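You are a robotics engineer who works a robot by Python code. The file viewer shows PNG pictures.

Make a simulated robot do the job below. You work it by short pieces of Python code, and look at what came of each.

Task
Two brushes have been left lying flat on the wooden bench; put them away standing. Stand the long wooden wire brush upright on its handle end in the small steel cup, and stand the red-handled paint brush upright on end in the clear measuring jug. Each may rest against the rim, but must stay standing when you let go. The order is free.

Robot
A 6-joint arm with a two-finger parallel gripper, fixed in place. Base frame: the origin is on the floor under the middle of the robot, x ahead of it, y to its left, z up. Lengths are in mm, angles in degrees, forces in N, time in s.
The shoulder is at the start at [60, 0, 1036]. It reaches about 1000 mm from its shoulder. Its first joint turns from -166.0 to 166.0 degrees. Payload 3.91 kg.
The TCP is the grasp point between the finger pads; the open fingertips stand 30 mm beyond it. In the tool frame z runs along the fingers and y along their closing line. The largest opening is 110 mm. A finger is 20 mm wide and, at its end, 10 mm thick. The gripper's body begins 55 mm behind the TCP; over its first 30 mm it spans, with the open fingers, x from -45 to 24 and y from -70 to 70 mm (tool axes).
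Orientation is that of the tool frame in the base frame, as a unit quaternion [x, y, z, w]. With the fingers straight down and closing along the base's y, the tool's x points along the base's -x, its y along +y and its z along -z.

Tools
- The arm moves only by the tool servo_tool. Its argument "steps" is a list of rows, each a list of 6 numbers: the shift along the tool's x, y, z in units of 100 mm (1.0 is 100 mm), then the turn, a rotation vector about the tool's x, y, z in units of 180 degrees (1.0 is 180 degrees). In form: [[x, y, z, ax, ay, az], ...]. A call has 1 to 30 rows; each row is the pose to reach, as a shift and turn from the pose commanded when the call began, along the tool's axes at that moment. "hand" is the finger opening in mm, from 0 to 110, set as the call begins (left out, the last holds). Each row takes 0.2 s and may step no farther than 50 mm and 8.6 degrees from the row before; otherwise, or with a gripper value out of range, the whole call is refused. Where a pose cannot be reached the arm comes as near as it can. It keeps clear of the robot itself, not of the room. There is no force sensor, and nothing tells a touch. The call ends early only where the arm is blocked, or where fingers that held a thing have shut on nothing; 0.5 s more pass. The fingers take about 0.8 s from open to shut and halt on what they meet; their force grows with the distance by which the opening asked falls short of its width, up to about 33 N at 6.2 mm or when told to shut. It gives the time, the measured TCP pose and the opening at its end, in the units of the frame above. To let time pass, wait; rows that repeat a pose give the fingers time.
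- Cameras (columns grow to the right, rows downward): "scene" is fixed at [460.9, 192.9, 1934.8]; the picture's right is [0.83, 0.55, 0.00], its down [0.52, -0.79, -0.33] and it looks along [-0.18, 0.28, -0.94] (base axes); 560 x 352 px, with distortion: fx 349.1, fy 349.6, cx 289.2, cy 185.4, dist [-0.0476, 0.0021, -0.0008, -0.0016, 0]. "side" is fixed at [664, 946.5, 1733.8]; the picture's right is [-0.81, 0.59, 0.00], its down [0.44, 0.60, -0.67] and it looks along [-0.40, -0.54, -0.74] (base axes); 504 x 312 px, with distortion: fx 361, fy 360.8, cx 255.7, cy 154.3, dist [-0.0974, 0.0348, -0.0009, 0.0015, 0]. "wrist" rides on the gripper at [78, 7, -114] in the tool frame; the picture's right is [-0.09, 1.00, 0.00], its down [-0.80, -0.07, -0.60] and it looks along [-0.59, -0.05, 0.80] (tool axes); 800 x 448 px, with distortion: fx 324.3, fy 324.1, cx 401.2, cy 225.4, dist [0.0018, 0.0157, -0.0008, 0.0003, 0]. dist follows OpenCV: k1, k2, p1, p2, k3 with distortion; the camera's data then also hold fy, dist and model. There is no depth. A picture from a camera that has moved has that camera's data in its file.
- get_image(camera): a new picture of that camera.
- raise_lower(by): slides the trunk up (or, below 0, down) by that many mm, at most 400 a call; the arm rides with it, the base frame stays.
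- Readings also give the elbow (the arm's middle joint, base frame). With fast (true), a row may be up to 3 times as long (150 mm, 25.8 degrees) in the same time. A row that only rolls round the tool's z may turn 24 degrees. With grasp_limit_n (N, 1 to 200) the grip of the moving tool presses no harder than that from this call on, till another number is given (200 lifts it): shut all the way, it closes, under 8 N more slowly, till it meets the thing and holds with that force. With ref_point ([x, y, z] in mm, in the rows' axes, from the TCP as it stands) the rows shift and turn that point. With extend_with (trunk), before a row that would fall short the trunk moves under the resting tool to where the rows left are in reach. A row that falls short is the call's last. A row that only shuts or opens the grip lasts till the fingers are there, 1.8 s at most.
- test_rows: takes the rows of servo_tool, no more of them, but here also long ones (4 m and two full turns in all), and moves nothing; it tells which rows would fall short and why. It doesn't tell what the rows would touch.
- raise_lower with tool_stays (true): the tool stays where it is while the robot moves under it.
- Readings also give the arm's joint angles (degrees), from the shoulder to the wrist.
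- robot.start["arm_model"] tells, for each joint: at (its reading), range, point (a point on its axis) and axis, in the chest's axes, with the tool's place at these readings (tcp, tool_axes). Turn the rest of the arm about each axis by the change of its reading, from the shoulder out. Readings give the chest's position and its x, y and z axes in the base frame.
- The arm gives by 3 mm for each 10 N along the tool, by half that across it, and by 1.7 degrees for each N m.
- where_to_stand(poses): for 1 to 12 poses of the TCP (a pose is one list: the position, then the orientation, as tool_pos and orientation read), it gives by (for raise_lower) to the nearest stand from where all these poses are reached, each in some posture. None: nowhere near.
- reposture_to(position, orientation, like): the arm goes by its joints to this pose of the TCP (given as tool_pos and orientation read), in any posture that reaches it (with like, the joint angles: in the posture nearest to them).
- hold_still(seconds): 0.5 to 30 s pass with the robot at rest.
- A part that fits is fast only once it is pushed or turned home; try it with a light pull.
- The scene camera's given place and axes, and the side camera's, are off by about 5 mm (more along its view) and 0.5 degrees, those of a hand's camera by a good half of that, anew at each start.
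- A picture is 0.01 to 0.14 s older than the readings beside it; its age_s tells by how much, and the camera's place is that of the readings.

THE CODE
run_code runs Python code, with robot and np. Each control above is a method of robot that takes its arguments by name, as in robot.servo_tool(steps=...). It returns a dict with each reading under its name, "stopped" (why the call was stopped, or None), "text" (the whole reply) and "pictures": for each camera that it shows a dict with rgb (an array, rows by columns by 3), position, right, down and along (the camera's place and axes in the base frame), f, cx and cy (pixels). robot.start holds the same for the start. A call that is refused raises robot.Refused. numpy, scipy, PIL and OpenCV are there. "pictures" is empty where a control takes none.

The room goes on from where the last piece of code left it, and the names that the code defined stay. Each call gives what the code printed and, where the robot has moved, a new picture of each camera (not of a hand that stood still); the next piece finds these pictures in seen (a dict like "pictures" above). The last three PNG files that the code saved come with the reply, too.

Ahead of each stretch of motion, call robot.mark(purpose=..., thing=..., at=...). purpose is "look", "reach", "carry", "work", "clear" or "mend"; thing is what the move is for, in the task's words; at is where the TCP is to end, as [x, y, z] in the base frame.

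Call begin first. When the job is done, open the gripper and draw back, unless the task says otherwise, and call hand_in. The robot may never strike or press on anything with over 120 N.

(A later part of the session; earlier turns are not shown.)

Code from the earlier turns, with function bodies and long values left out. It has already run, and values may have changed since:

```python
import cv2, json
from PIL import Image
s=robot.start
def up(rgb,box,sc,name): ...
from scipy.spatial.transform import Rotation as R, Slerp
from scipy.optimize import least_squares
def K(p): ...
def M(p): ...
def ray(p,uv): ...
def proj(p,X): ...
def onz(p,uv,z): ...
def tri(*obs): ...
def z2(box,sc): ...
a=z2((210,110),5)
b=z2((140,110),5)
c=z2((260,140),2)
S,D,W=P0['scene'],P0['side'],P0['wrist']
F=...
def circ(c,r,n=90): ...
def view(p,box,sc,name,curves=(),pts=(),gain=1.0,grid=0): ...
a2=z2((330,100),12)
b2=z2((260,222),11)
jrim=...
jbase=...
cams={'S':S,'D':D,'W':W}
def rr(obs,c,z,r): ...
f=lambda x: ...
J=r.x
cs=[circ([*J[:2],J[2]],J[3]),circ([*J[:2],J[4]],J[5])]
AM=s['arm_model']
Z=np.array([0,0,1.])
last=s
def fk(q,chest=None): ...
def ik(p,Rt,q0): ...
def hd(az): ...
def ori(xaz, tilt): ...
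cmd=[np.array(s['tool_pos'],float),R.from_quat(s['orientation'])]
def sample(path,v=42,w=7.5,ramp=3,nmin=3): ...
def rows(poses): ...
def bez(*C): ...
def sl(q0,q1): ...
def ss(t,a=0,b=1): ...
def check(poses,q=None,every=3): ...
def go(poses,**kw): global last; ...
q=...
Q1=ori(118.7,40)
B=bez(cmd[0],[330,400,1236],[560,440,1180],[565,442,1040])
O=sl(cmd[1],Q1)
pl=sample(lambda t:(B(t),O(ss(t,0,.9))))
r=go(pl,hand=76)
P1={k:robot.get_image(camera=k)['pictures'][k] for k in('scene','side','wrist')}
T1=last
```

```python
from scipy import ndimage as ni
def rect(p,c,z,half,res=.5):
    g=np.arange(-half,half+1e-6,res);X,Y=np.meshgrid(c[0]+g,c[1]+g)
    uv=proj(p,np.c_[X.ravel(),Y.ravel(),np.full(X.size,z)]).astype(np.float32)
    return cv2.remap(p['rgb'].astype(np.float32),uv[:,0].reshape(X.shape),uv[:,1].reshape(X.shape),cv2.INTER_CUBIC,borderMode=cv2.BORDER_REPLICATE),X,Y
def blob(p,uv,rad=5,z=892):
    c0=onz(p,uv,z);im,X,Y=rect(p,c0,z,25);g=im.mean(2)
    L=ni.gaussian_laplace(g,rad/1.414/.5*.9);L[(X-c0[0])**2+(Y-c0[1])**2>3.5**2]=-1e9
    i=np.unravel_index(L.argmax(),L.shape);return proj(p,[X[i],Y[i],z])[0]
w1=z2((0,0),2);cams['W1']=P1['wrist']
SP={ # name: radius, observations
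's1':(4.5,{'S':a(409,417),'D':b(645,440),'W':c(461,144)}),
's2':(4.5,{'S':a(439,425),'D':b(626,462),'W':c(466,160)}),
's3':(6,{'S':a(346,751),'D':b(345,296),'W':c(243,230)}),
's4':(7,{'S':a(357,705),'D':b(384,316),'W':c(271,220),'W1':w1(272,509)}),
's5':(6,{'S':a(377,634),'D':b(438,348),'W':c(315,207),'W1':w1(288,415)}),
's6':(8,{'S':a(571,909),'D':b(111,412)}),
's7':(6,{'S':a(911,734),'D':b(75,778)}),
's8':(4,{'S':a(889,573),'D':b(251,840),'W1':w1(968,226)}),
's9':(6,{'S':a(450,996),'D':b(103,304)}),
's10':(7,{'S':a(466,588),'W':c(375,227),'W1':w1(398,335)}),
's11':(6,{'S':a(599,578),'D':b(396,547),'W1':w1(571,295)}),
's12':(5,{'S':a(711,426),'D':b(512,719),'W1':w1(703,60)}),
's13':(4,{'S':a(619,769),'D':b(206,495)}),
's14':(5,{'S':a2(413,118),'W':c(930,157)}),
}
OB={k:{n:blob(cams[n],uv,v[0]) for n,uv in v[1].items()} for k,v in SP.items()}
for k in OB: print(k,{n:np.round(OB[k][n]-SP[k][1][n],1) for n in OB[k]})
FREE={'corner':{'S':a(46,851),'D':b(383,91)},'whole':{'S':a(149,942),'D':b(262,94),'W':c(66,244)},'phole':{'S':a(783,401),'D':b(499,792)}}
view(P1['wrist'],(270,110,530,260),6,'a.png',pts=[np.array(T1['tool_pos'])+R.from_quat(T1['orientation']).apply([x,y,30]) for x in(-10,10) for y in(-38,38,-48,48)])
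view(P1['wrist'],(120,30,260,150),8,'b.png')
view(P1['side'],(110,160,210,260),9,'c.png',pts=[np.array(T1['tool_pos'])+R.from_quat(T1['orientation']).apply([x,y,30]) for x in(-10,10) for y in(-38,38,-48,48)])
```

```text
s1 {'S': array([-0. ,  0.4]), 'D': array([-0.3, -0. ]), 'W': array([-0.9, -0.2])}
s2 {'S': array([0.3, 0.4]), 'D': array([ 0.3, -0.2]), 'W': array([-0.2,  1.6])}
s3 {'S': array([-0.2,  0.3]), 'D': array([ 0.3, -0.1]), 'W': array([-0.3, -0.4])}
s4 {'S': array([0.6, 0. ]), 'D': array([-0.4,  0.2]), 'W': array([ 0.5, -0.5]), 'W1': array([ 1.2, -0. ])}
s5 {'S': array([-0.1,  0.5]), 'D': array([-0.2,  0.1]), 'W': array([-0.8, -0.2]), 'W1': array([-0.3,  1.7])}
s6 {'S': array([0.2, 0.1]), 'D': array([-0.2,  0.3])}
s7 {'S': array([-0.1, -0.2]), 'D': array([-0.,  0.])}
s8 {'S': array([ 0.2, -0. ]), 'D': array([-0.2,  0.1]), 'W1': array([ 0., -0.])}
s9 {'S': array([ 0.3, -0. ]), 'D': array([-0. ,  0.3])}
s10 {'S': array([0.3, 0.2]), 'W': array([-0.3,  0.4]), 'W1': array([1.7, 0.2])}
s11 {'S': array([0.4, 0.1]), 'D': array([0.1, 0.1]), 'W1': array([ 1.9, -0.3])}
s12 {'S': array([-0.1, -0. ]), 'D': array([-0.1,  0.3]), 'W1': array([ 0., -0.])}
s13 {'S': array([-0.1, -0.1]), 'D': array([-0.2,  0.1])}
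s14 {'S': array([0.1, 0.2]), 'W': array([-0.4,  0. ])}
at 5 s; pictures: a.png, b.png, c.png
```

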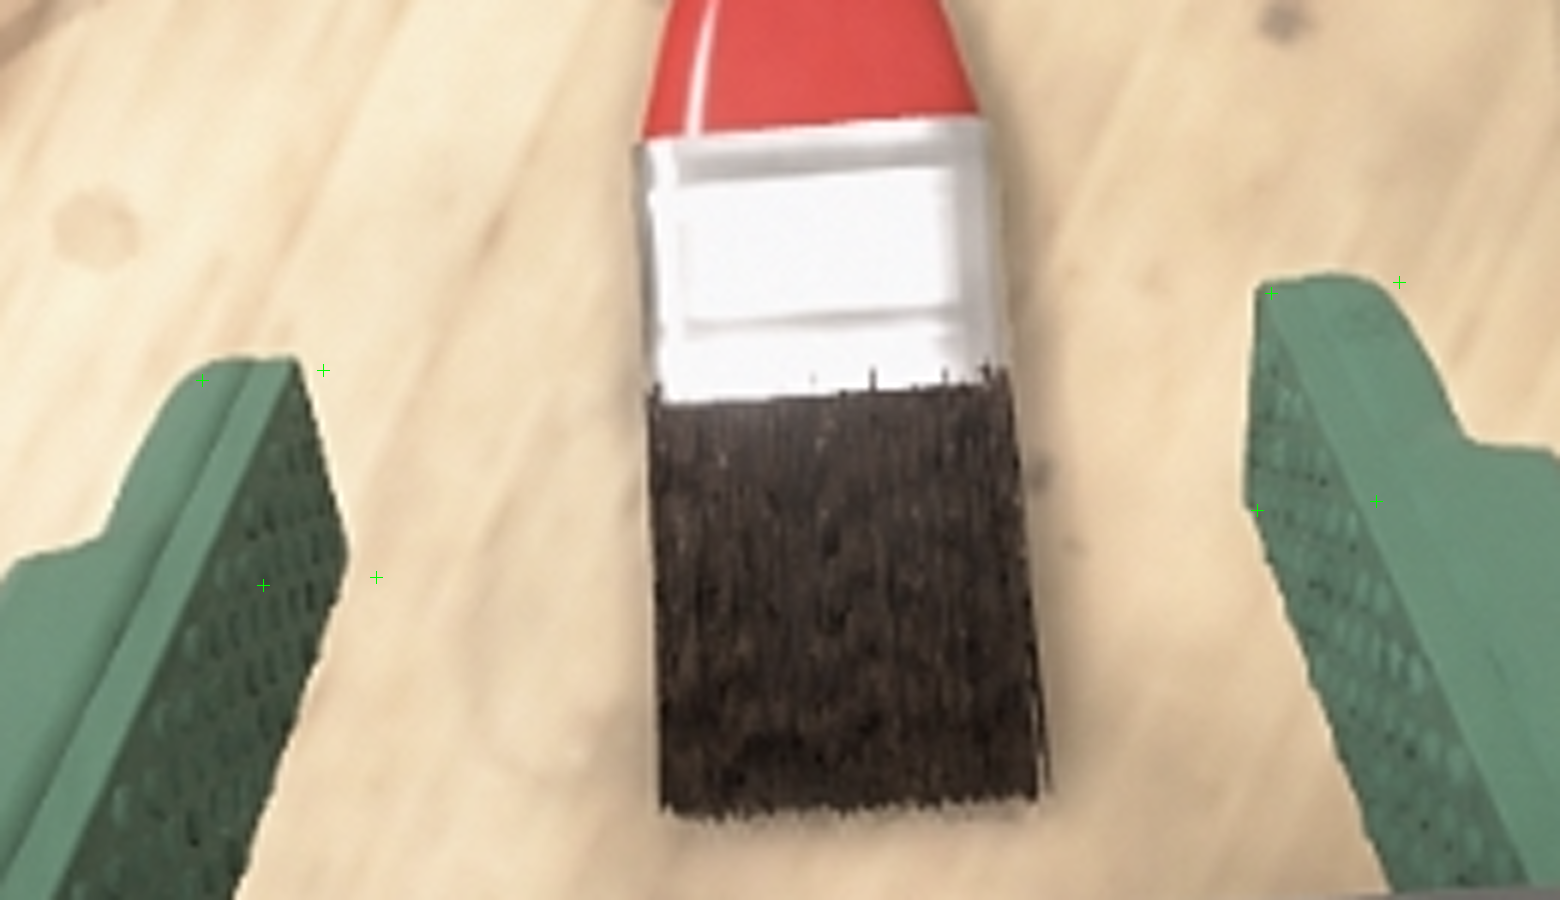

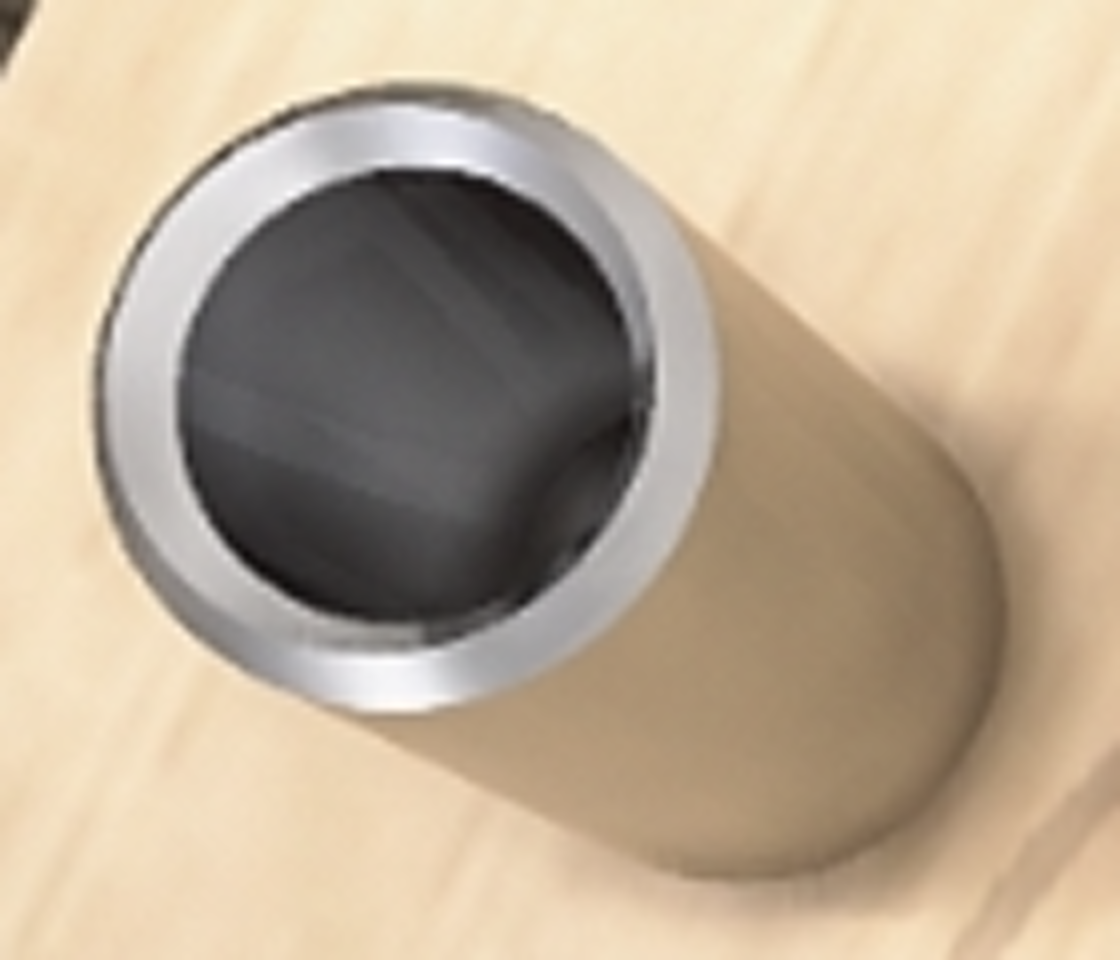

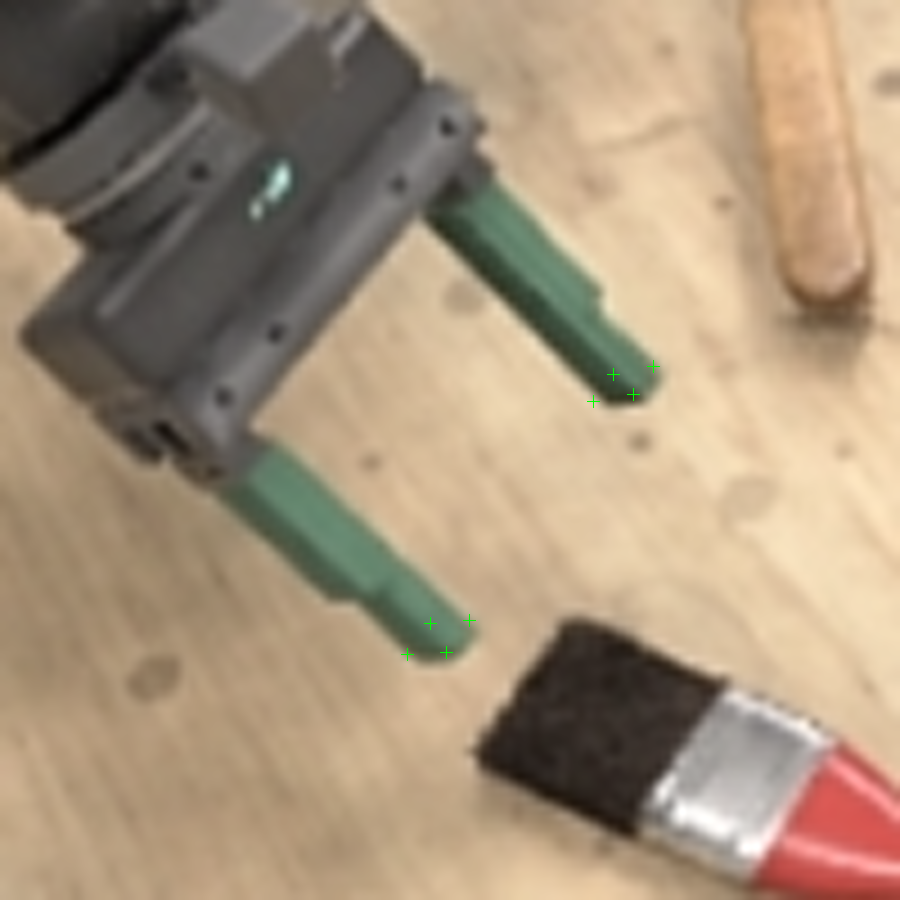

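```python
def corr(p,x):
    q=dict(p);m=M(p);q['position']=np.array(p['position'],float)+m.T@x[:3]
    m2=R.from_rotvec(np.radians(x[3:6])).as_matrix()@m;q['right'],q['down'],q['along']=m2;return q
wa=z2((270,110),6);wb=z2((120,30),8);dc=z2((110,160),9)
def tw(T,v): return np.array(T['tool_pos'])+R.from_quat(T['orientation']).apply(v)
# finger corners in wrist picture (mount only)
FING=[(cams['W1'],tw(T1,[10,-38,30]),wa(298,357)),(cams['W1'],tw(T1,[-10,-38,30]),wa(350,557)),(cams['W1'],tw(T1,[10,38,30]),wa(1256,283)),(cams['W1'],tw(T1,[-10,38,30]),wa(1244,503)),
      (W,tw(s,[10,-54.85,30]),c(52,64)),(W,tw(s,[-10,-54.85,30]),c(73,134)),(W,tw(s,[10,54.85,30]),c(511,29)),(W,tw(s,[-10,54.85,30]),c(502,102))]
KNOWN=[]
# screws on the gripper body seen by wrist and side
FREE.update({'sc1':{'D':dc(447,126),'W1':(192.5,302.5)},'sc2':{'D':dc(399,184),'W1':(280.5,297.5)},'sc3':{'D':dc(275,331),'W1':(502.5,284.5)},'sc4':{'D':dc(224,397),'W1':(599.5,279)}})
FREE['cup']={'S':z2((295,192),24)(362,345),'D':z2((228,183),24)(370,328),'W1':wb(408,400)}
FREE['ferr']={'S':a(781,583.5),'D':b(293,699.5),'W1':wa(812,128)}
for k in OB:
    for n in OB[k]:
        if n[0]=='W': OB[k][n]=(np.array(SP[k][1][n])*2+OB[k][n])/3
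def bundle():
    global C,ZB,XC,PT
    ws=[n for n in cams if n[0]=='W'];sk=list(OB);fk_=list(FREE)
    x0=np.r_[np.zeros(18+6*len(ws)),892,np.ravel([onz(cams[list(OB[k])[0]],list(OB[k].values())[0],892)[:2] for k in sk]),np.ravel([tri(*[(cams[n],uv) for n,uv in FREE[k].items()])[0] for k in fk_])]
    o=18+6*len(ws)
    def un(x):
        C={'S':corr(S,x[:6]),'D':corr(D,x[6:12])}
        for i,n in enumerate(ws): C[n]=corr(cams[n],x[12:18]+x[18+6*i:24+6*i])
        PT={k:np.r_[x[o+1+2*i:o+3+2*i],x[o]] for i,k in enumerate(sk)}
        o2=o+1+2*len(sk);PT.update({k:x[o2+3*i:o2+3*i+3] for i,k in enumerate(fk_)});return C,PT
    def f(x):
        C,PT=un(x);e=[x[:6]/[4,4,8,.4,.4,.4],x[6:12]/[4,4,8,.4,.4,.4],x[12:18]/[2.5,2.5,4,.25,.25,.25]]
        for i in range(len(ws)): e.append(x[18+6*i:24+6*i]/[.7,.7,.7,.1,.1,.1])
        for k,v in {**OB,**FREE}.items():
            for n,uv in v.items(): e.append((proj(C[n],PT[k])[0]-uv)/(.7 if n[0]=='W' else .3))
        for p,X,uv in FING: e.append((proj(corr(p,x[12:18]),X)[0]-uv)/.8)
        for n,X,uv in KNOWN: e.append((proj(C[n],X)[0]-uv)/.5)
        return np.concatenate(e)
    r=least_squares(f,x0,loss='soft_l1');x=r.x;C,PT=un(x);ZB=x[o];XC=x[:18]
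    sd=np.sqrt(np.diag(np.linalg.inv(r.jac.T@r.jac)))
    with np.printoptions(precision=2): print(x[:o].reshape(-1,6),'bench',ZB,sd[o],'rms',np.sqrt(np.mean(r.fun**2)),np.abs(r.fun).max())
    print({k:PT[k] for k in FREE})
bundle()
cc=PT['cup'];w=C['W1']
def fitc(P):
    r=least_squares(lambda x:np.linalg.norm(P[:,:2]-x[:2],axis=1)-x[2],[*P[:,:2].mean(0),20]);return r.x
outer=[wb(*q) for q in[(93,390),(180,180),(415,80),(600,140),(720,380),(610,615),(400,714),(160,600)]]
inner=[wb(*q) for q in[(178,400),(250,235),(410,167),(570,230),(655,400),(590,565),(400,655),(230,555)]]
base=[wb(*q) for q in[(980,500),(1007,610),(975,735),(890,835),(750,880),(660,860)]]
print('outer',fitc(np.array([onz(w,u,cc[2]) for u in outer])),'inner',fitc(np.array([onz(w,u,cc[2]) for u in inner])),'base',fitc(np.array([onz(w,u,ZB) for u in base])))
for n,u in {'fl':(636,146),'fr':(992,118),'ml':(646,400),'mr':(1010,378),'el':(661,816),'er':(1042,799)}.items(): print(n,onz(w,wa(*u),ZB+8))
print('hole',onz(w,(396.3,-1),ZB+13))
```

```text
[[ 1.26 -1.68  3.6  -0.26 -0.25 -0.54]
 [ 0.16  1.13 -0.08 -0.28  0.14 -0.04]
 [ 0.12  0.19 -0.71  0.02 -0.04  0.22]
 [-0.03 -0.07  0.01 -0.01  0.    0.02]
 [-0.    0.07 -0.09  0.01 -0.02  0.01]] bench 901.2779564647866 1.7858125083852792 rms 1.0613493221463857 5.590464312521135
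{'corner': array([248.6, 152.8, 900.5]), 'whole': array([332.5, 146.2, 939.9]), 'phole': array([472.8, 616.7, 915.2]), 'sc1': array([ 535.8,  399.7, 1105.6]), 'sc2': array([ 554.1,  409.6, 1105.6]), 'sc3': array([ 598. ,  433.7, 1106.2]), 'sc4': array([ 616.4,  443.6, 1105.7]), 'cup': array([356.8, 468.3, 950. ]), 'ferr': array([527.6, 515.2, 914.3])}
outer [356.2 468.7  30.1] inner [357.8 467.8  22.9] base [358.4 468.6  28.9]
fl [504.9 504.3 909.3]
fr [549.3 528.3 909.3]
ml [521.7 471.8 909.3]
mr [567.  495.6 909.3]
el [548.5 419.7 909.3]
er [595.3 444.  909.3]
hole [473.  615.8 914.3]
at 5 s; pictures: none, as the robot has not moved
```

```python
def sync():
    cmd[0]=np.array(last['tool_pos'],float)
def snap(tag):
    P={k:robot.get_image(camera=k)['pictures'][k] for k in('scene','side','wrist')}
    RAW[tag]=(P,last)
    return corr(P['scene'],XC[:6]),corr(P['side'],XC[6:12]),corr(P['wrist'],XC[12:18])
RAW={}
sync()
Qg=ori(118.2,40);Pg=np.array([538.3,494.6,910.3])-30*Qg.apply(Z);print(Pg)
B=bez(cmd[0],Pg+[4,-8,45],Pg);O=sl(cmd[1],Qg)
pl=sample(lambda t:(B(t),O(t)),v=25)
robot.mark(purpose='reach',thing='red-handled paint brush',at=list(map(float,Pg)))
go(pl)
S2,D2,W2=snap(2)
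view(W2,(200,0,620,290),3,'a.png',pts=[[504.9,504.3,909.3],[549.3,528.3,909.3],[521.7,471.8,909.3],[567,495.6,909.3],PT['s8'],PT['s11']])
view(D2,(140,200,260,290),9,'b.png')
```

```text
[547.4 477.6 933.3]
clock: 6.6
tool_pos: [547.3, 478.3, 937.9]
orientation: [0.479, 0.807, 0.183, -0.293]
finger_gap: 75.9
joint angles: [-37.5, 59.0, 0.0, 49.9, 43.0, 69.0, 83.7]
elbow: [331.5, 209.2, 1300.9]
joints allow a turn about the tool's z of: [80.0, -250.0]
trunk travel left (down, up): [-451.0, 89.0]
chest position: [0.3, 0.5, 1037.4]
chest axes: [[1.0, 0.0, -0.0004], [0.0, 1.0, -0.0006], [0.0004, 0.0006, 1.0]]
err [-0.1  0.7  4.6] [-0.6  0.4 -0.6]
at 7 s; pictures: scene, wrist, side, a.png, b.png
```

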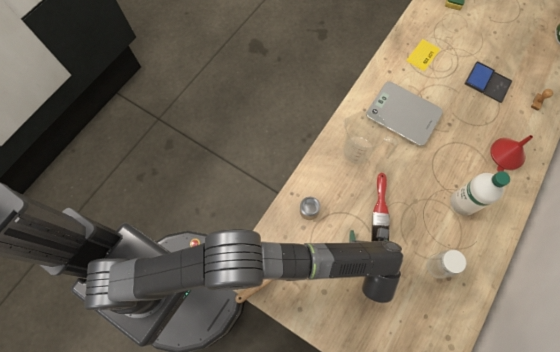

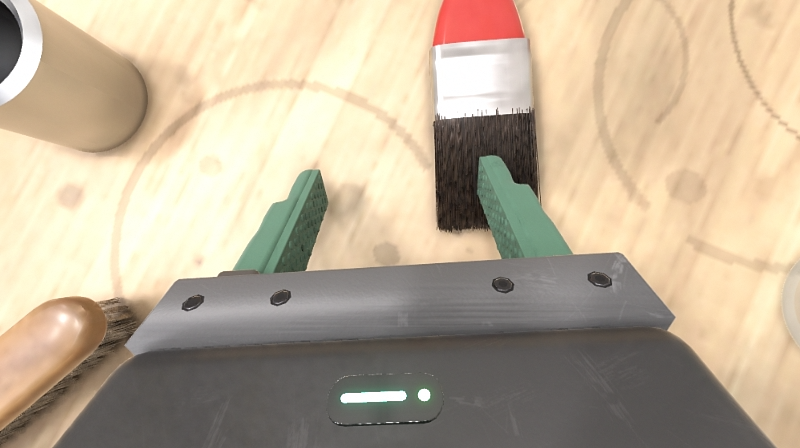

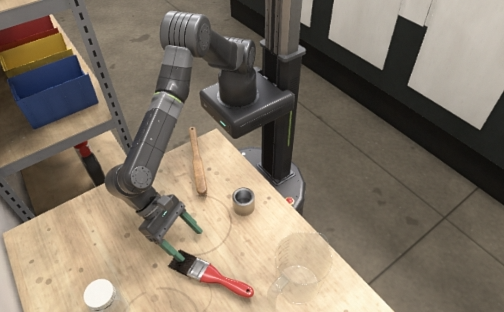

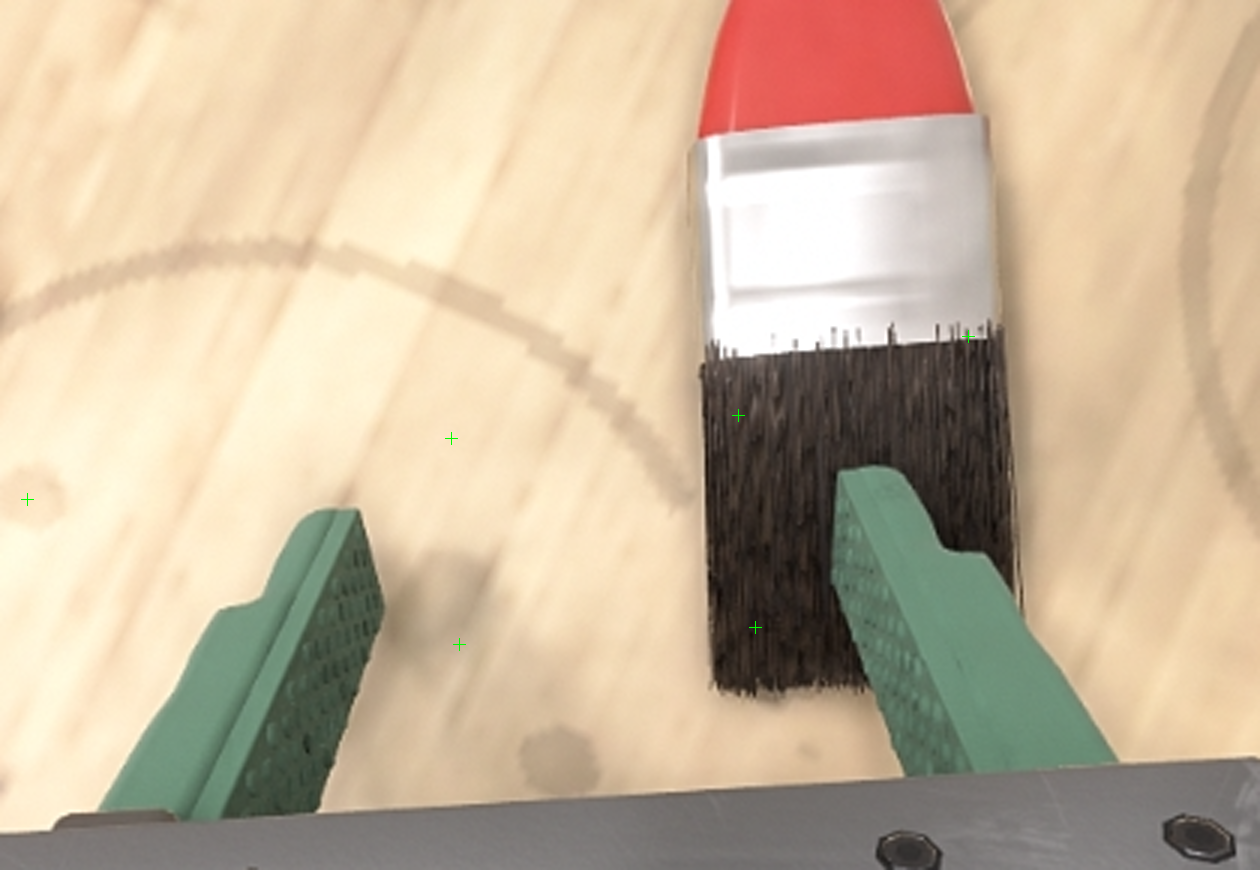

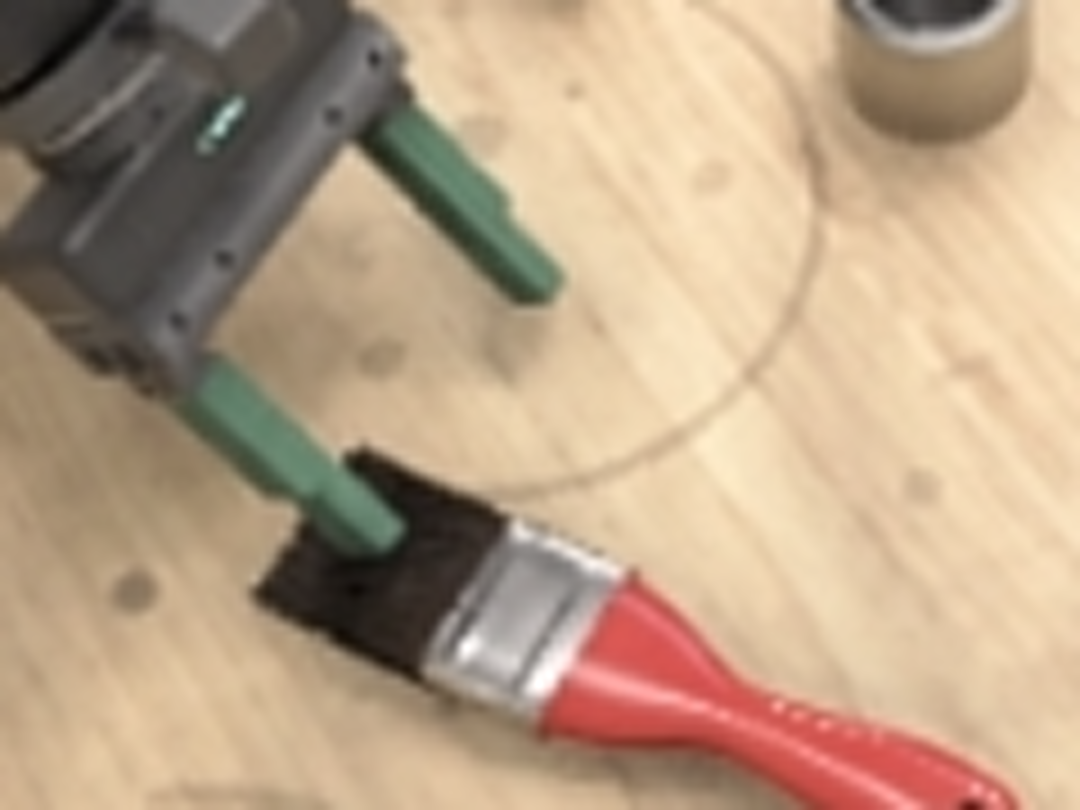

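```python
w2=z2((200,0),3)
E={n:onz(W2,w2(*u),ZB+8) for n,u in {'fl':(688,150),'fr':(990,116),'ml':(699,365),'mr':(1002,338),'el':(712,692)}.items()};print(E)
print('top edge',onz(W2,w2(840,124),ZB+14),onz(W2,w2(850,347),ZB+14))
d=np.abs(S2['rgb'].astype(float)-S['rgb']).mean(2);d2=np.abs(D2['rgb'].astype(float)-D['rgb']).mean(2)
im=np.zeros((352,1064));im[:,:560]=d;im[:312,560:]=d2
Image.fromarray(np.clip(im*5,0,255).astype(np.uint8)).resize((1596,528)).save('a.png')
view(S2,(340,160,420,250),10,'b.png');view(D2,(160,240,270,310),10,'c.png')
```

```text
{'fl': array([521.6, 568.6, 909.3]), 'fr': array([567.7, 594.7, 909.3]), 'ml': array([539.4, 533.8, 909.3]), 'mr': array([585.4, 559. , 909.3]), 'el': array([565. , 482.3, 909.3])}
top edge [544.8 579.3 915.3] [562.  544.4 915.3]
at 7 s; pictures: a.png, b.png, c.png
```

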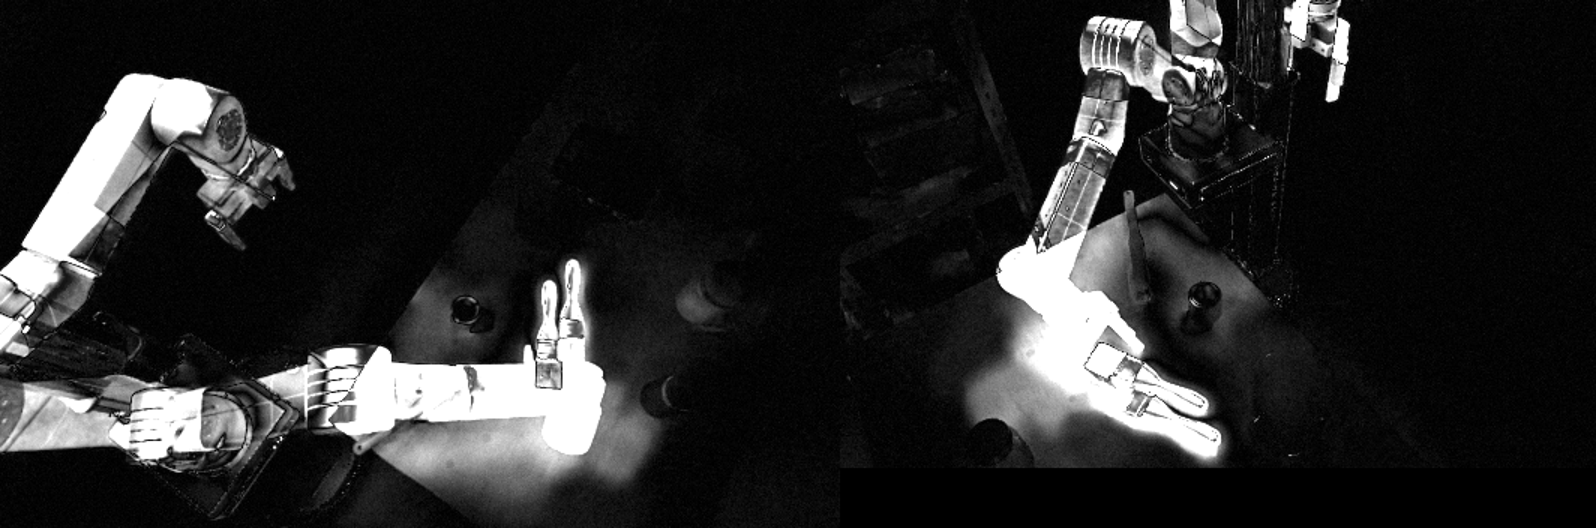

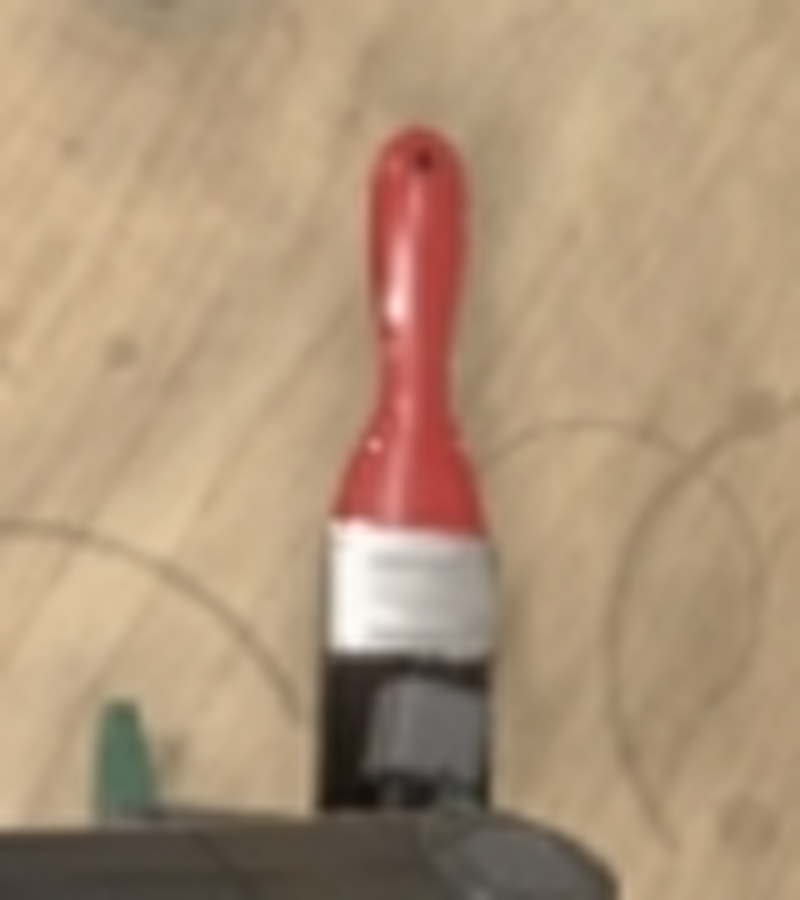

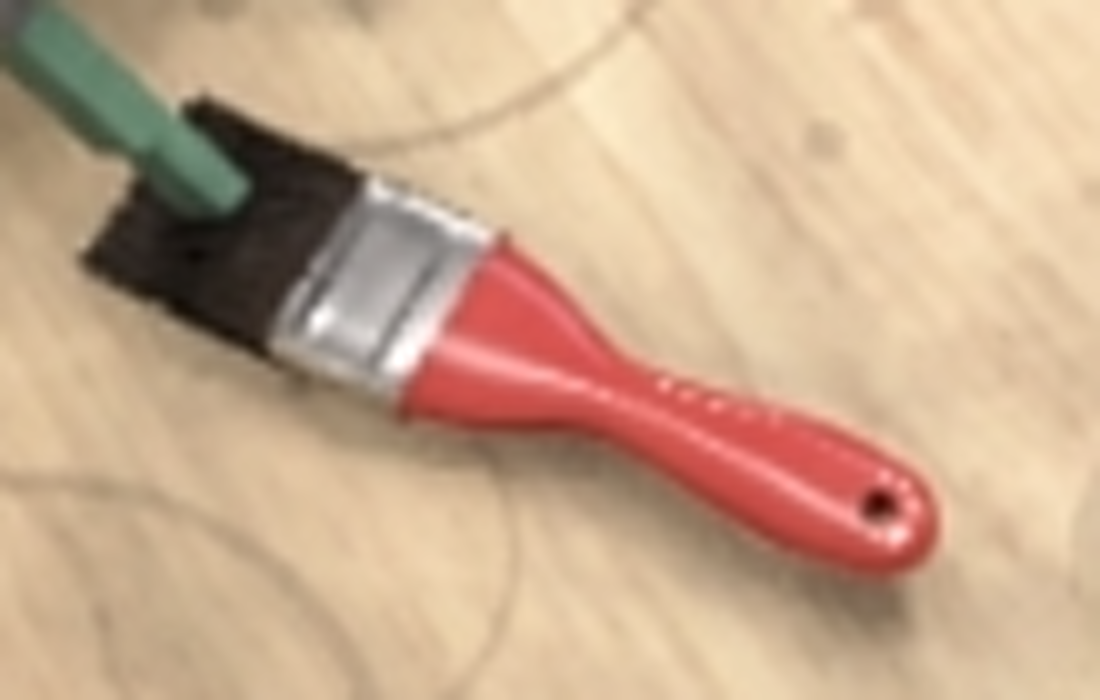

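```python
sa=z2((340,160),10);sb=z2((160,240),10)
h=tri((S2,sa(423,158)),(D2,sb(879,503)));print('hole',h)
f1=tri((S2,sa(411,528)),(D2,sb(447,315)),(W2,w2(840,124)));print(f1)
f2=tri((S2,sa(408,654)),(D2,sb(318,260)),(W2,w2(850,347)));print(f2)
v=h[0]-f2[0];print(np.degrees(np.arctan2(v[1],v[0])),np.linalg.norm(h[0]-f1[0]))
view(W2,(0,0,400,448),3,'a.png',pts=[PT['s10'],PT['s11']],curves=[circ([357.5,468.3,ZB],29.5),circ([357.5,468.3,950],30)])
```

```text
hole (array([491.5, 677.8, 930.9]), array([0.5, 0.5]))
(array([545.1, 575.8, 919.6]), array([1. , 1. , 0.4]))
(array([562.5, 543.3, 915.2]), array([1. , 1.1, 1.2]))
117.84857967986812 115.72614423709469
at 7 s; pictures: a.png
```

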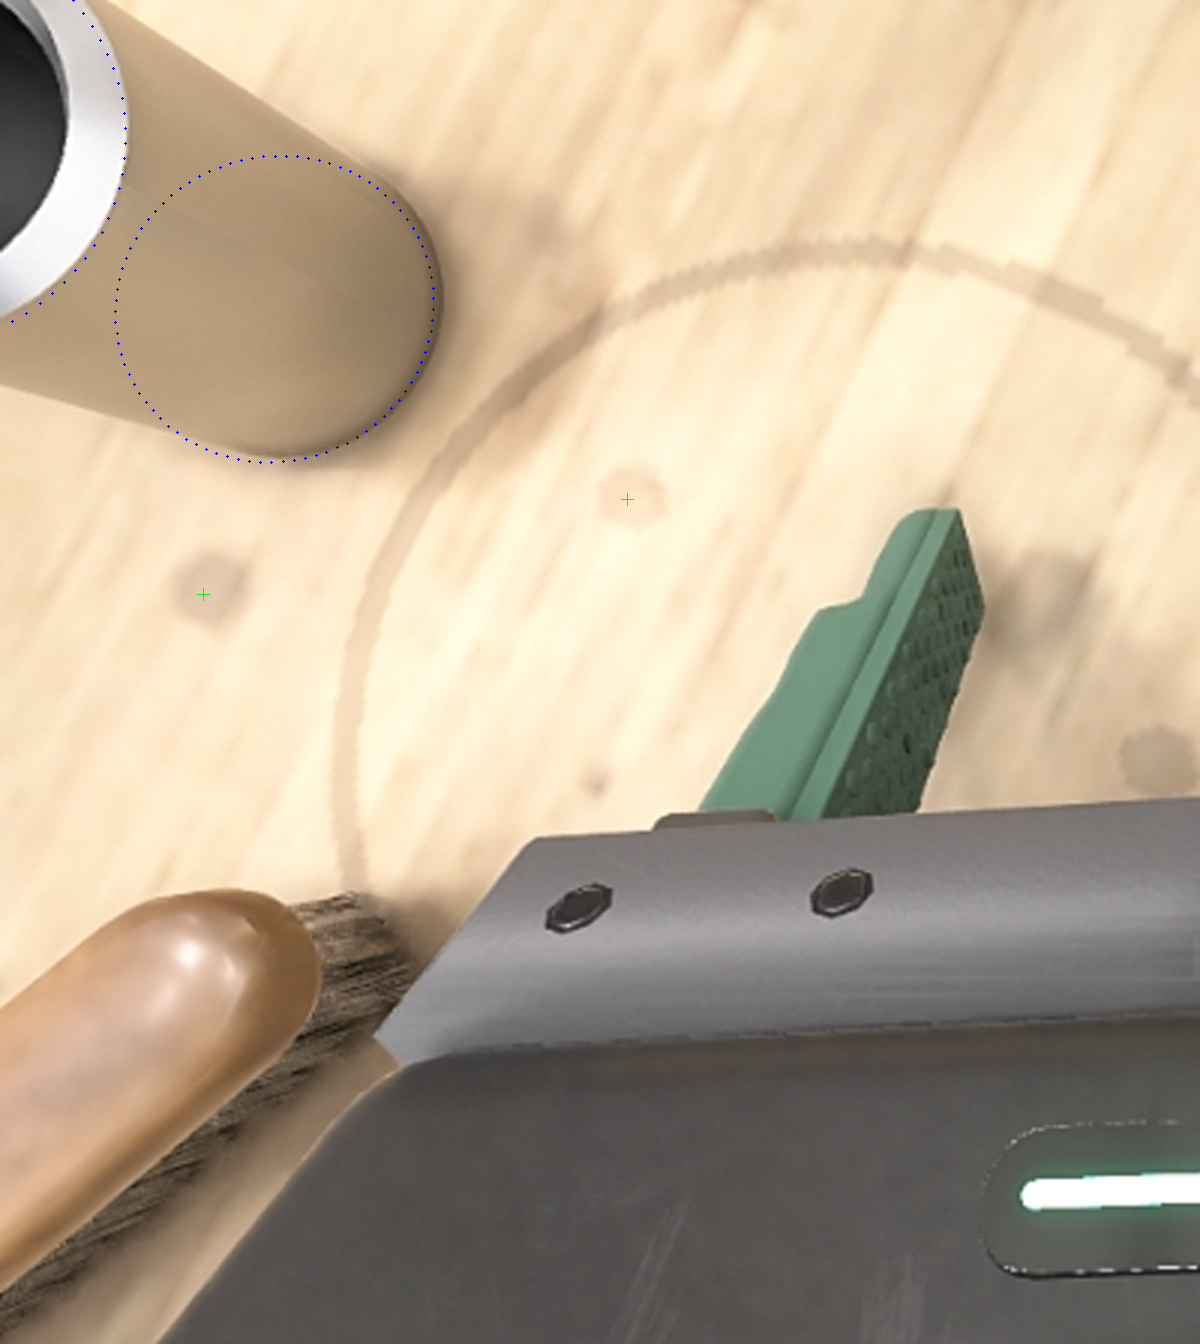

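```python
Qg=ori(117.9,40);Ph=np.array([556.4,555.3,940])-30*Qg.apply(Z)
B=bez(cmd[0],cmd[0]+[0,0,30],cmd[0]+[0,0,42],Ph+[0,0,12],Ph);O=sl(cmd[1],Qg)
pl=sample(lambda t:(B(t),O(t)),v=22,ramp=4);check(pl,every=1)
robot.mark(purpose='mend',thing='red-handled paint brush',at=list(map(float,Ph)))
go(pl)
S3,D3,W3=snap(3)
view(W3,(200,0,620,290),3,'a.png',pts=[PT['s8'],PT['s11'],PT['s12']])
view(S3,(340,160,420,250),10,'b.png');view(D3,(160,240,270,310),10,'c.png')
```

```text
0 [547.4 477.6 937.1] [-37.6  59.5   0.   49.3  42.5  69.7  84.6] 0.0
1 [547.5 478.  946.3] [-37.6  58.8   0.   49.1  42.2  70.4  85.3] 0.0
2 [548.9 482.6 960. ] [-37.9  58.2   0.   47.8  41.8  71.5  86.8] 0.0
3 [553.8 499.2 969.5] [-38.8  59.2   0.   44.2  41.3  72.9  89.4] 0.0
4 [559.2 517.4 970.9] [-39.7  61.1   0.   40.1  40.9  73.9  91.7] 0.0
5 [563.1 530.3 969. ] [-40.4  62.7   0.   37.2  40.6  74.4  93.1] 0.0
6 [565.1 537.2 965.4] [-40.7  63.8   0.   35.7  40.5  74.6  93.7] 0.0
7 [565.4 538.3 963. ] [-40.7  64.    0.   35.5  40.5  74.5  93.7] 0.0
clock: 8.5
tool_pos: [564.6, 538.0, 962.1]
orientation: [0.484, 0.806, 0.176, -0.293]
finger_gap: 76.0
joint angles: [-40.7, 63.5, 0.0, 36.0, 40.7, 74.5, 93.3]
elbow: [335.4, 236.6, 1272.9]
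joints allow a turn about the tool's z of: [70.0, -260.0]
trunk travel left (down, up): [-451.0, 89.0]
chest position: [1.6, 3.0, 1035.7]
chest axes: [[1.0, 0.0, -0.0015], [0.0, 1.0, -0.0018], [0.0015, 0.0018, 1.0]]
err [-0.8 -0.3 -0.9] [ 0.1 -0.  -0.1]
at 8 s; pictures: scene, wrist, side, a.png, b.png, c.png
```

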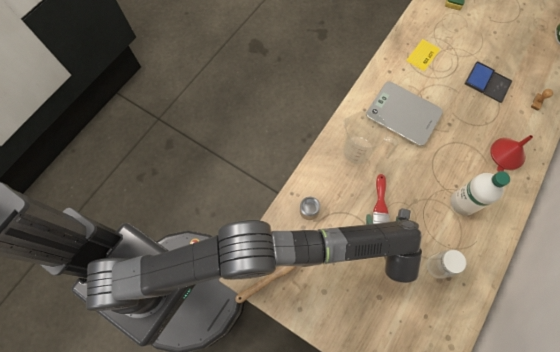

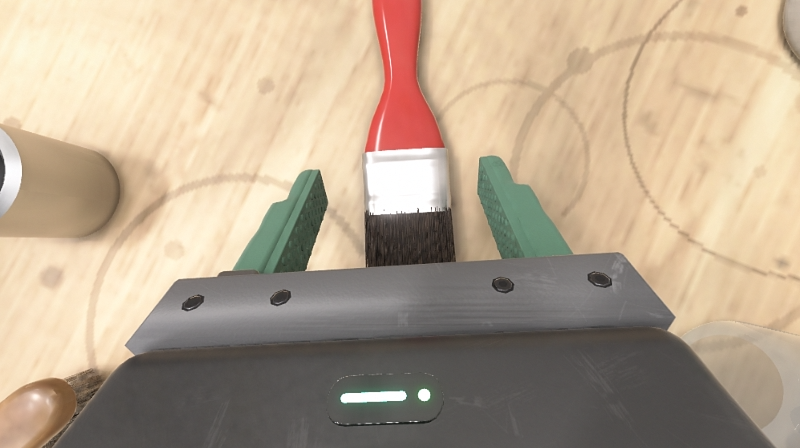

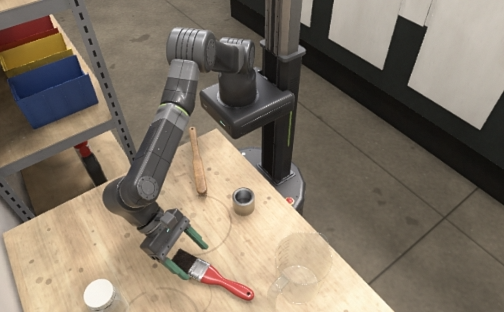

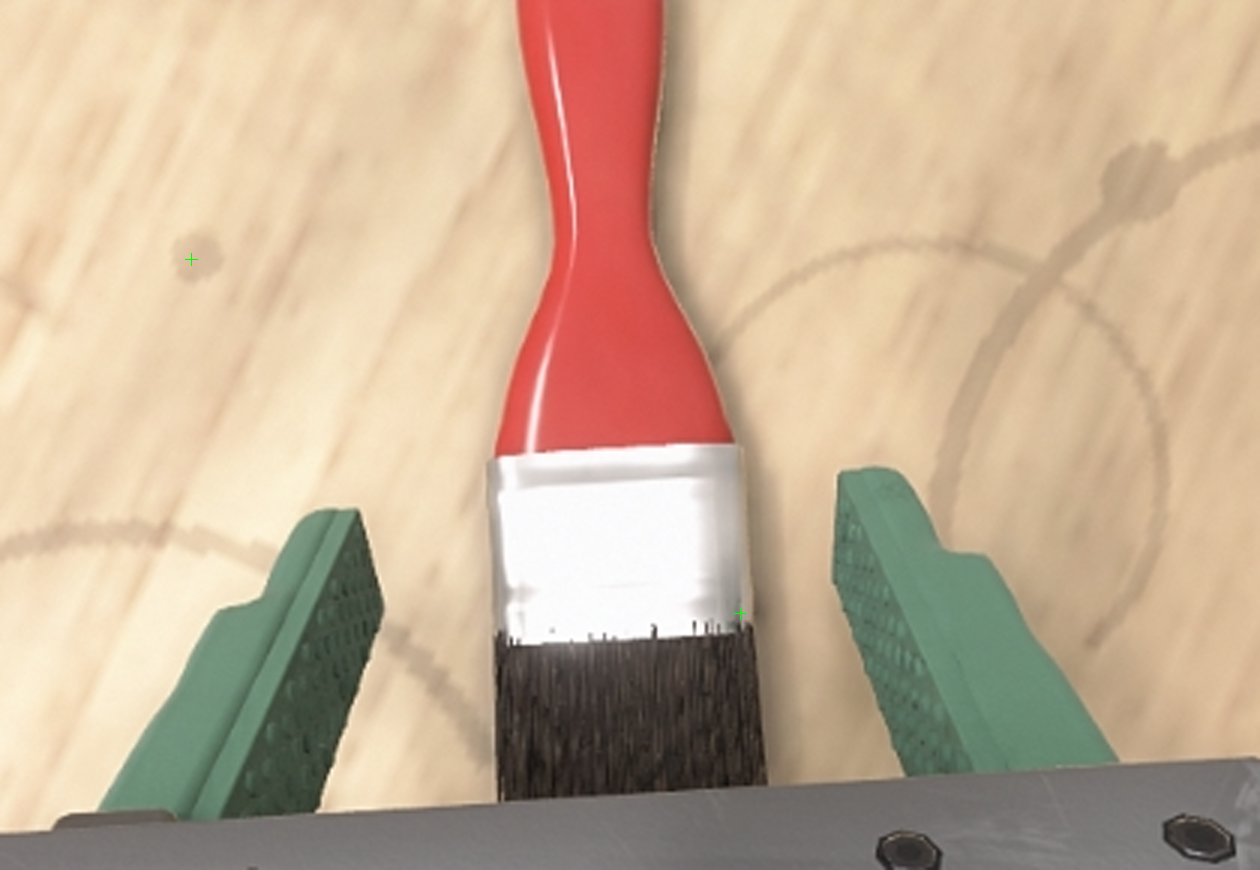

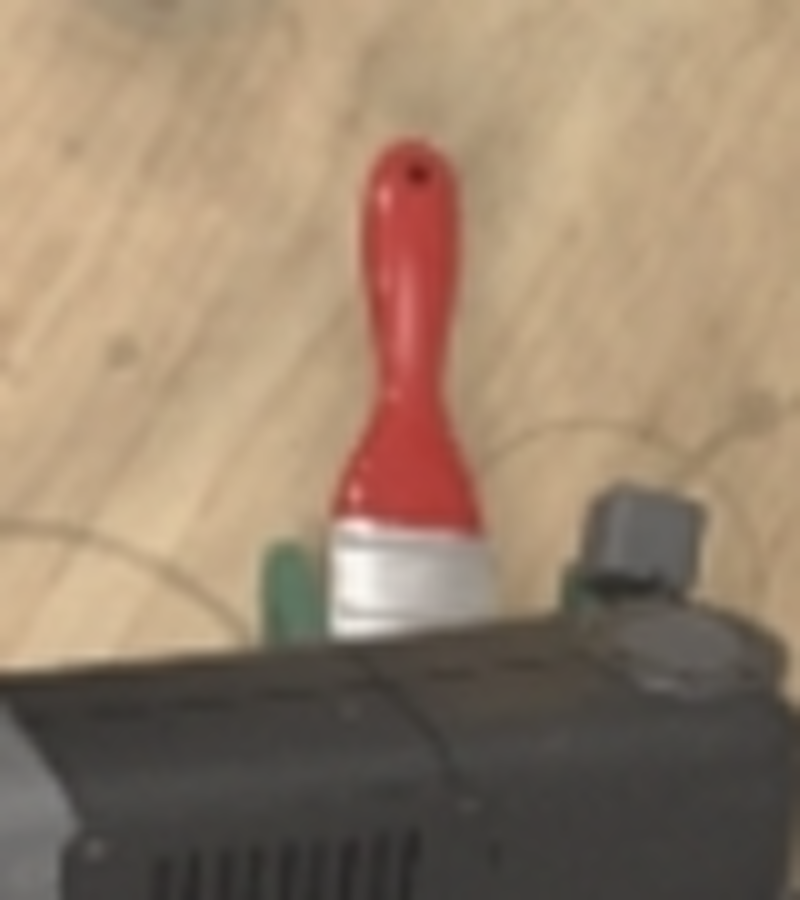

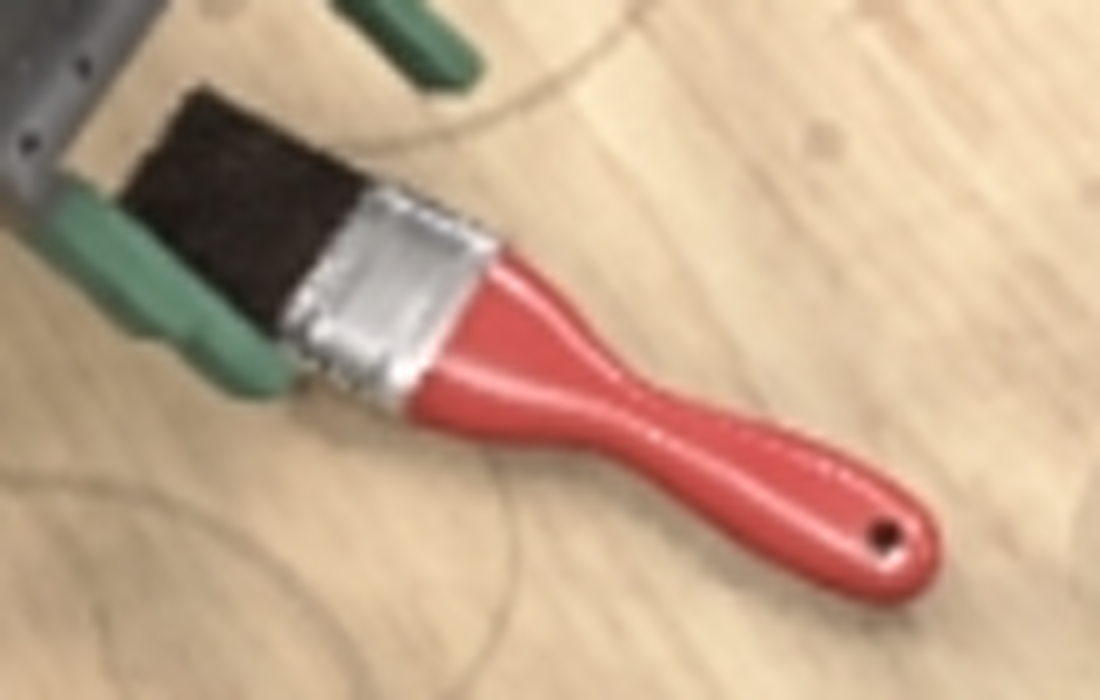

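```python
cams['W2']=RAW[2][0]['wrist'];cams['W3']=RAW[3][0]['wrist'];w3=z2((0,0),3)
OB['s10']['W2']=w3(209,588);OB['s11']['W2']=w3(632,496);OB['s13']['W2']=w3(594,783)
OB['s12']['W3']=w2(197,256);OB['s10']['W3']=blob(W3,(52,276),7,ZB);OB['s11']['W3']=blob(W3,(174,250),6,ZB)
OB['s15']={'S':blob(C['S'],sa(753,412),7,ZB),'W1':w1(1161,20),'W3':w2(1141,181)}
FREE.pop('corner')
bundle()
S3,D3,W3=[corr(RAW[3][0][k],XC[6*i:6*i+6]) for i,k in enumerate(('scene','side','wrist'))]
E={n:onz(W3,w2(*u),ZB+8) for n,u in {'fl':(487,462),'fr':(744,445),'ml':(494,646),'mr':(753,630),'nl':(553,235),'nr':(650,229),'hl':(518,10),'hr':(664,2)}.items()};print(E)
h=tri((S3,sa(418,174)),(D3,sb(884,535)));print('hole',h)
f1=tri((S3,sa(410,530)),(D3,sb(454,326)),(W3,w2(616,449)));print(f1)
v=h[0]-(E['ml']+E['mr'])/2;print(np.degrees(np.arctan2(v[1],v[0])),np.linalg.norm(E['fl']-E['fr']))
```

```text
[[ 0.01 -2.04  3.01 -0.27 -0.31 -0.45]
 [ 0.21  0.99 -1.94 -0.25  0.1   0.05]
 [ 0.42  0.32 -1.33  0.01  0.01  0.28]
 [ 0.1  -0.24 -0.05 -0.05 -0.04  0.02]
 [ 0.22 -0.38  0.65 -0.01 -0.04 -0.02]
 [ 0.28  0.37 -0.09  0.01 -0.02  0.02]
 [-0.4   0.29 -0.75  0.04  0.09  0.01]] bench 900.7562592860178 1.567327685837748 rms 7.462007471414835 73.82840454754113
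{'whole': array([332.5, 146.4, 939.4]), 'phole': array([472.5, 617.8, 914.7]), 'sc1': array([ 536. ,  400.1, 1105.2]), 'sc2': array([ 554.3,  410. , 1105.1]), 'sc3': array([ 598.4,  434.3, 1105.9]), 'sc4': array([ 616.8,  444.2, 1105.4]), 'cup': array([356.4, 468.8, 949.4]), 'ferr': array([527.5, 516.1, 913.4])}
{'fl': array([522. , 567.5, 908.8]), 'fr': array([568. , 591.4, 908.8]), 'ml': array([539.1, 534.2, 908.8]), 'mr': array([584.7, 558.2, 908.8]), 'nl': array([514.7, 615.6, 908.8]), 'nr': array([532.5, 624.5, 908.8]), 'hl': array([488.2, 656.1, 908.8]), 'hr': array([515.4, 668.9, 908.8])}
hole (array([492.1, 680.7, 915.6]), array([0., 0.]))
(array([545.2, 578.3, 914. ]), array([1. , 0.5, 0.9]))
117.41190678376658 51.793274773300155
at 8 s; pictures: none, as the robot has not moved
```

```python
OB['s13'].pop('W2');bundle()
W3=corr(RAW[3][0]['wrist'],XC[12:18])
E={n:onz(W3,w2(*u),ZB+8) for n,u in {'fl':(487,462),'fr':(744,445),'ml':(494,646),'mr':(753,630)}.items()}
f0=(E['fl']+E['fr'])/2;Tt=f0-hd(117.4)*24;Tt[2]=ZB+9.3;print(Tt)
assert np.linalg.norm(Tt-[556,558,910])<3
Qg=ori(117.4,40);Pg=Tt-30*Qg.apply(Z)+[.4,.2,.4]
B=bez(cmd[0],Pg);O=sl(cmd[1],Qg)
pl=sample(lambda t:(B(t),O(t)),v=15,ramp=2)
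robot.mark(purpose='reach',thing='red-handled paint brush',at=list(map(float,Pg)))
go(pl)
```

```text
[[ 0.57 -1.87  2.53 -0.27 -0.3  -0.46]
 [ 0.62  1.06 -1.7  -0.25  0.15  0.01]
 [ 0.34  0.22 -1.25  0.04 -0.01  0.25]
 [ 0.08 -0.2  -0.04 -0.04 -0.03  0.03]
 [ 0.34 -0.26  0.42 -0.01 -0.05 -0.02]
 [ 0.07  0.15  0.08  0.01 -0.01  0.02]
 [-0.32  0.39 -0.92  0.04  0.08 -0.  ]] bench 900.9117840367526 1.5607216391284988 rms 1.0434632259705667 6.294959048234858
{'whole': array([332.8, 146.3, 939.6]), 'phole': array([472.9, 617.7, 915.1]), 'sc1': array([ 536.2,  400.2, 1105.6]), 'sc2': array([ 554.4,  410.1, 1105.5]), 'sc3': array([ 598.5,  434.2, 1106.1]), 'sc4': array([ 616.8,  444.2, 1105.6]), 'cup': array([356.8, 468.8, 949.7]), 'ferr': array([527.9, 515.9, 913.8])}
[556.1 558.1 910.2]
clock: 9.6
tool_pos: [565.0, 542.1, 932.9]
orientation: [0.487, 0.804, 0.177, -0.292]
finger_gap: 76.0
joint angles: [-40.8, 65.8, 0.0, 36.3, 41.1, 72.1, 92.1]
elbow: [343.0, 241.9, 1257.0]
joints allow a turn about the tool's z of: [80.0, -260.0]
trunk travel left (down, up): [-451.0, 89.0]
chest position: [1.6, 2.9, 1035.7]
chest axes: [[1.0, 0.0, -0.0015], [0.0, 1.0, -0.0018], [0.0015, 0.0018, 1.0]]
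err [-0.4  1.  -0.7] [ 0.1 -0.1 -0.2]
at 10 s; pictures: scene, wrist, side
```

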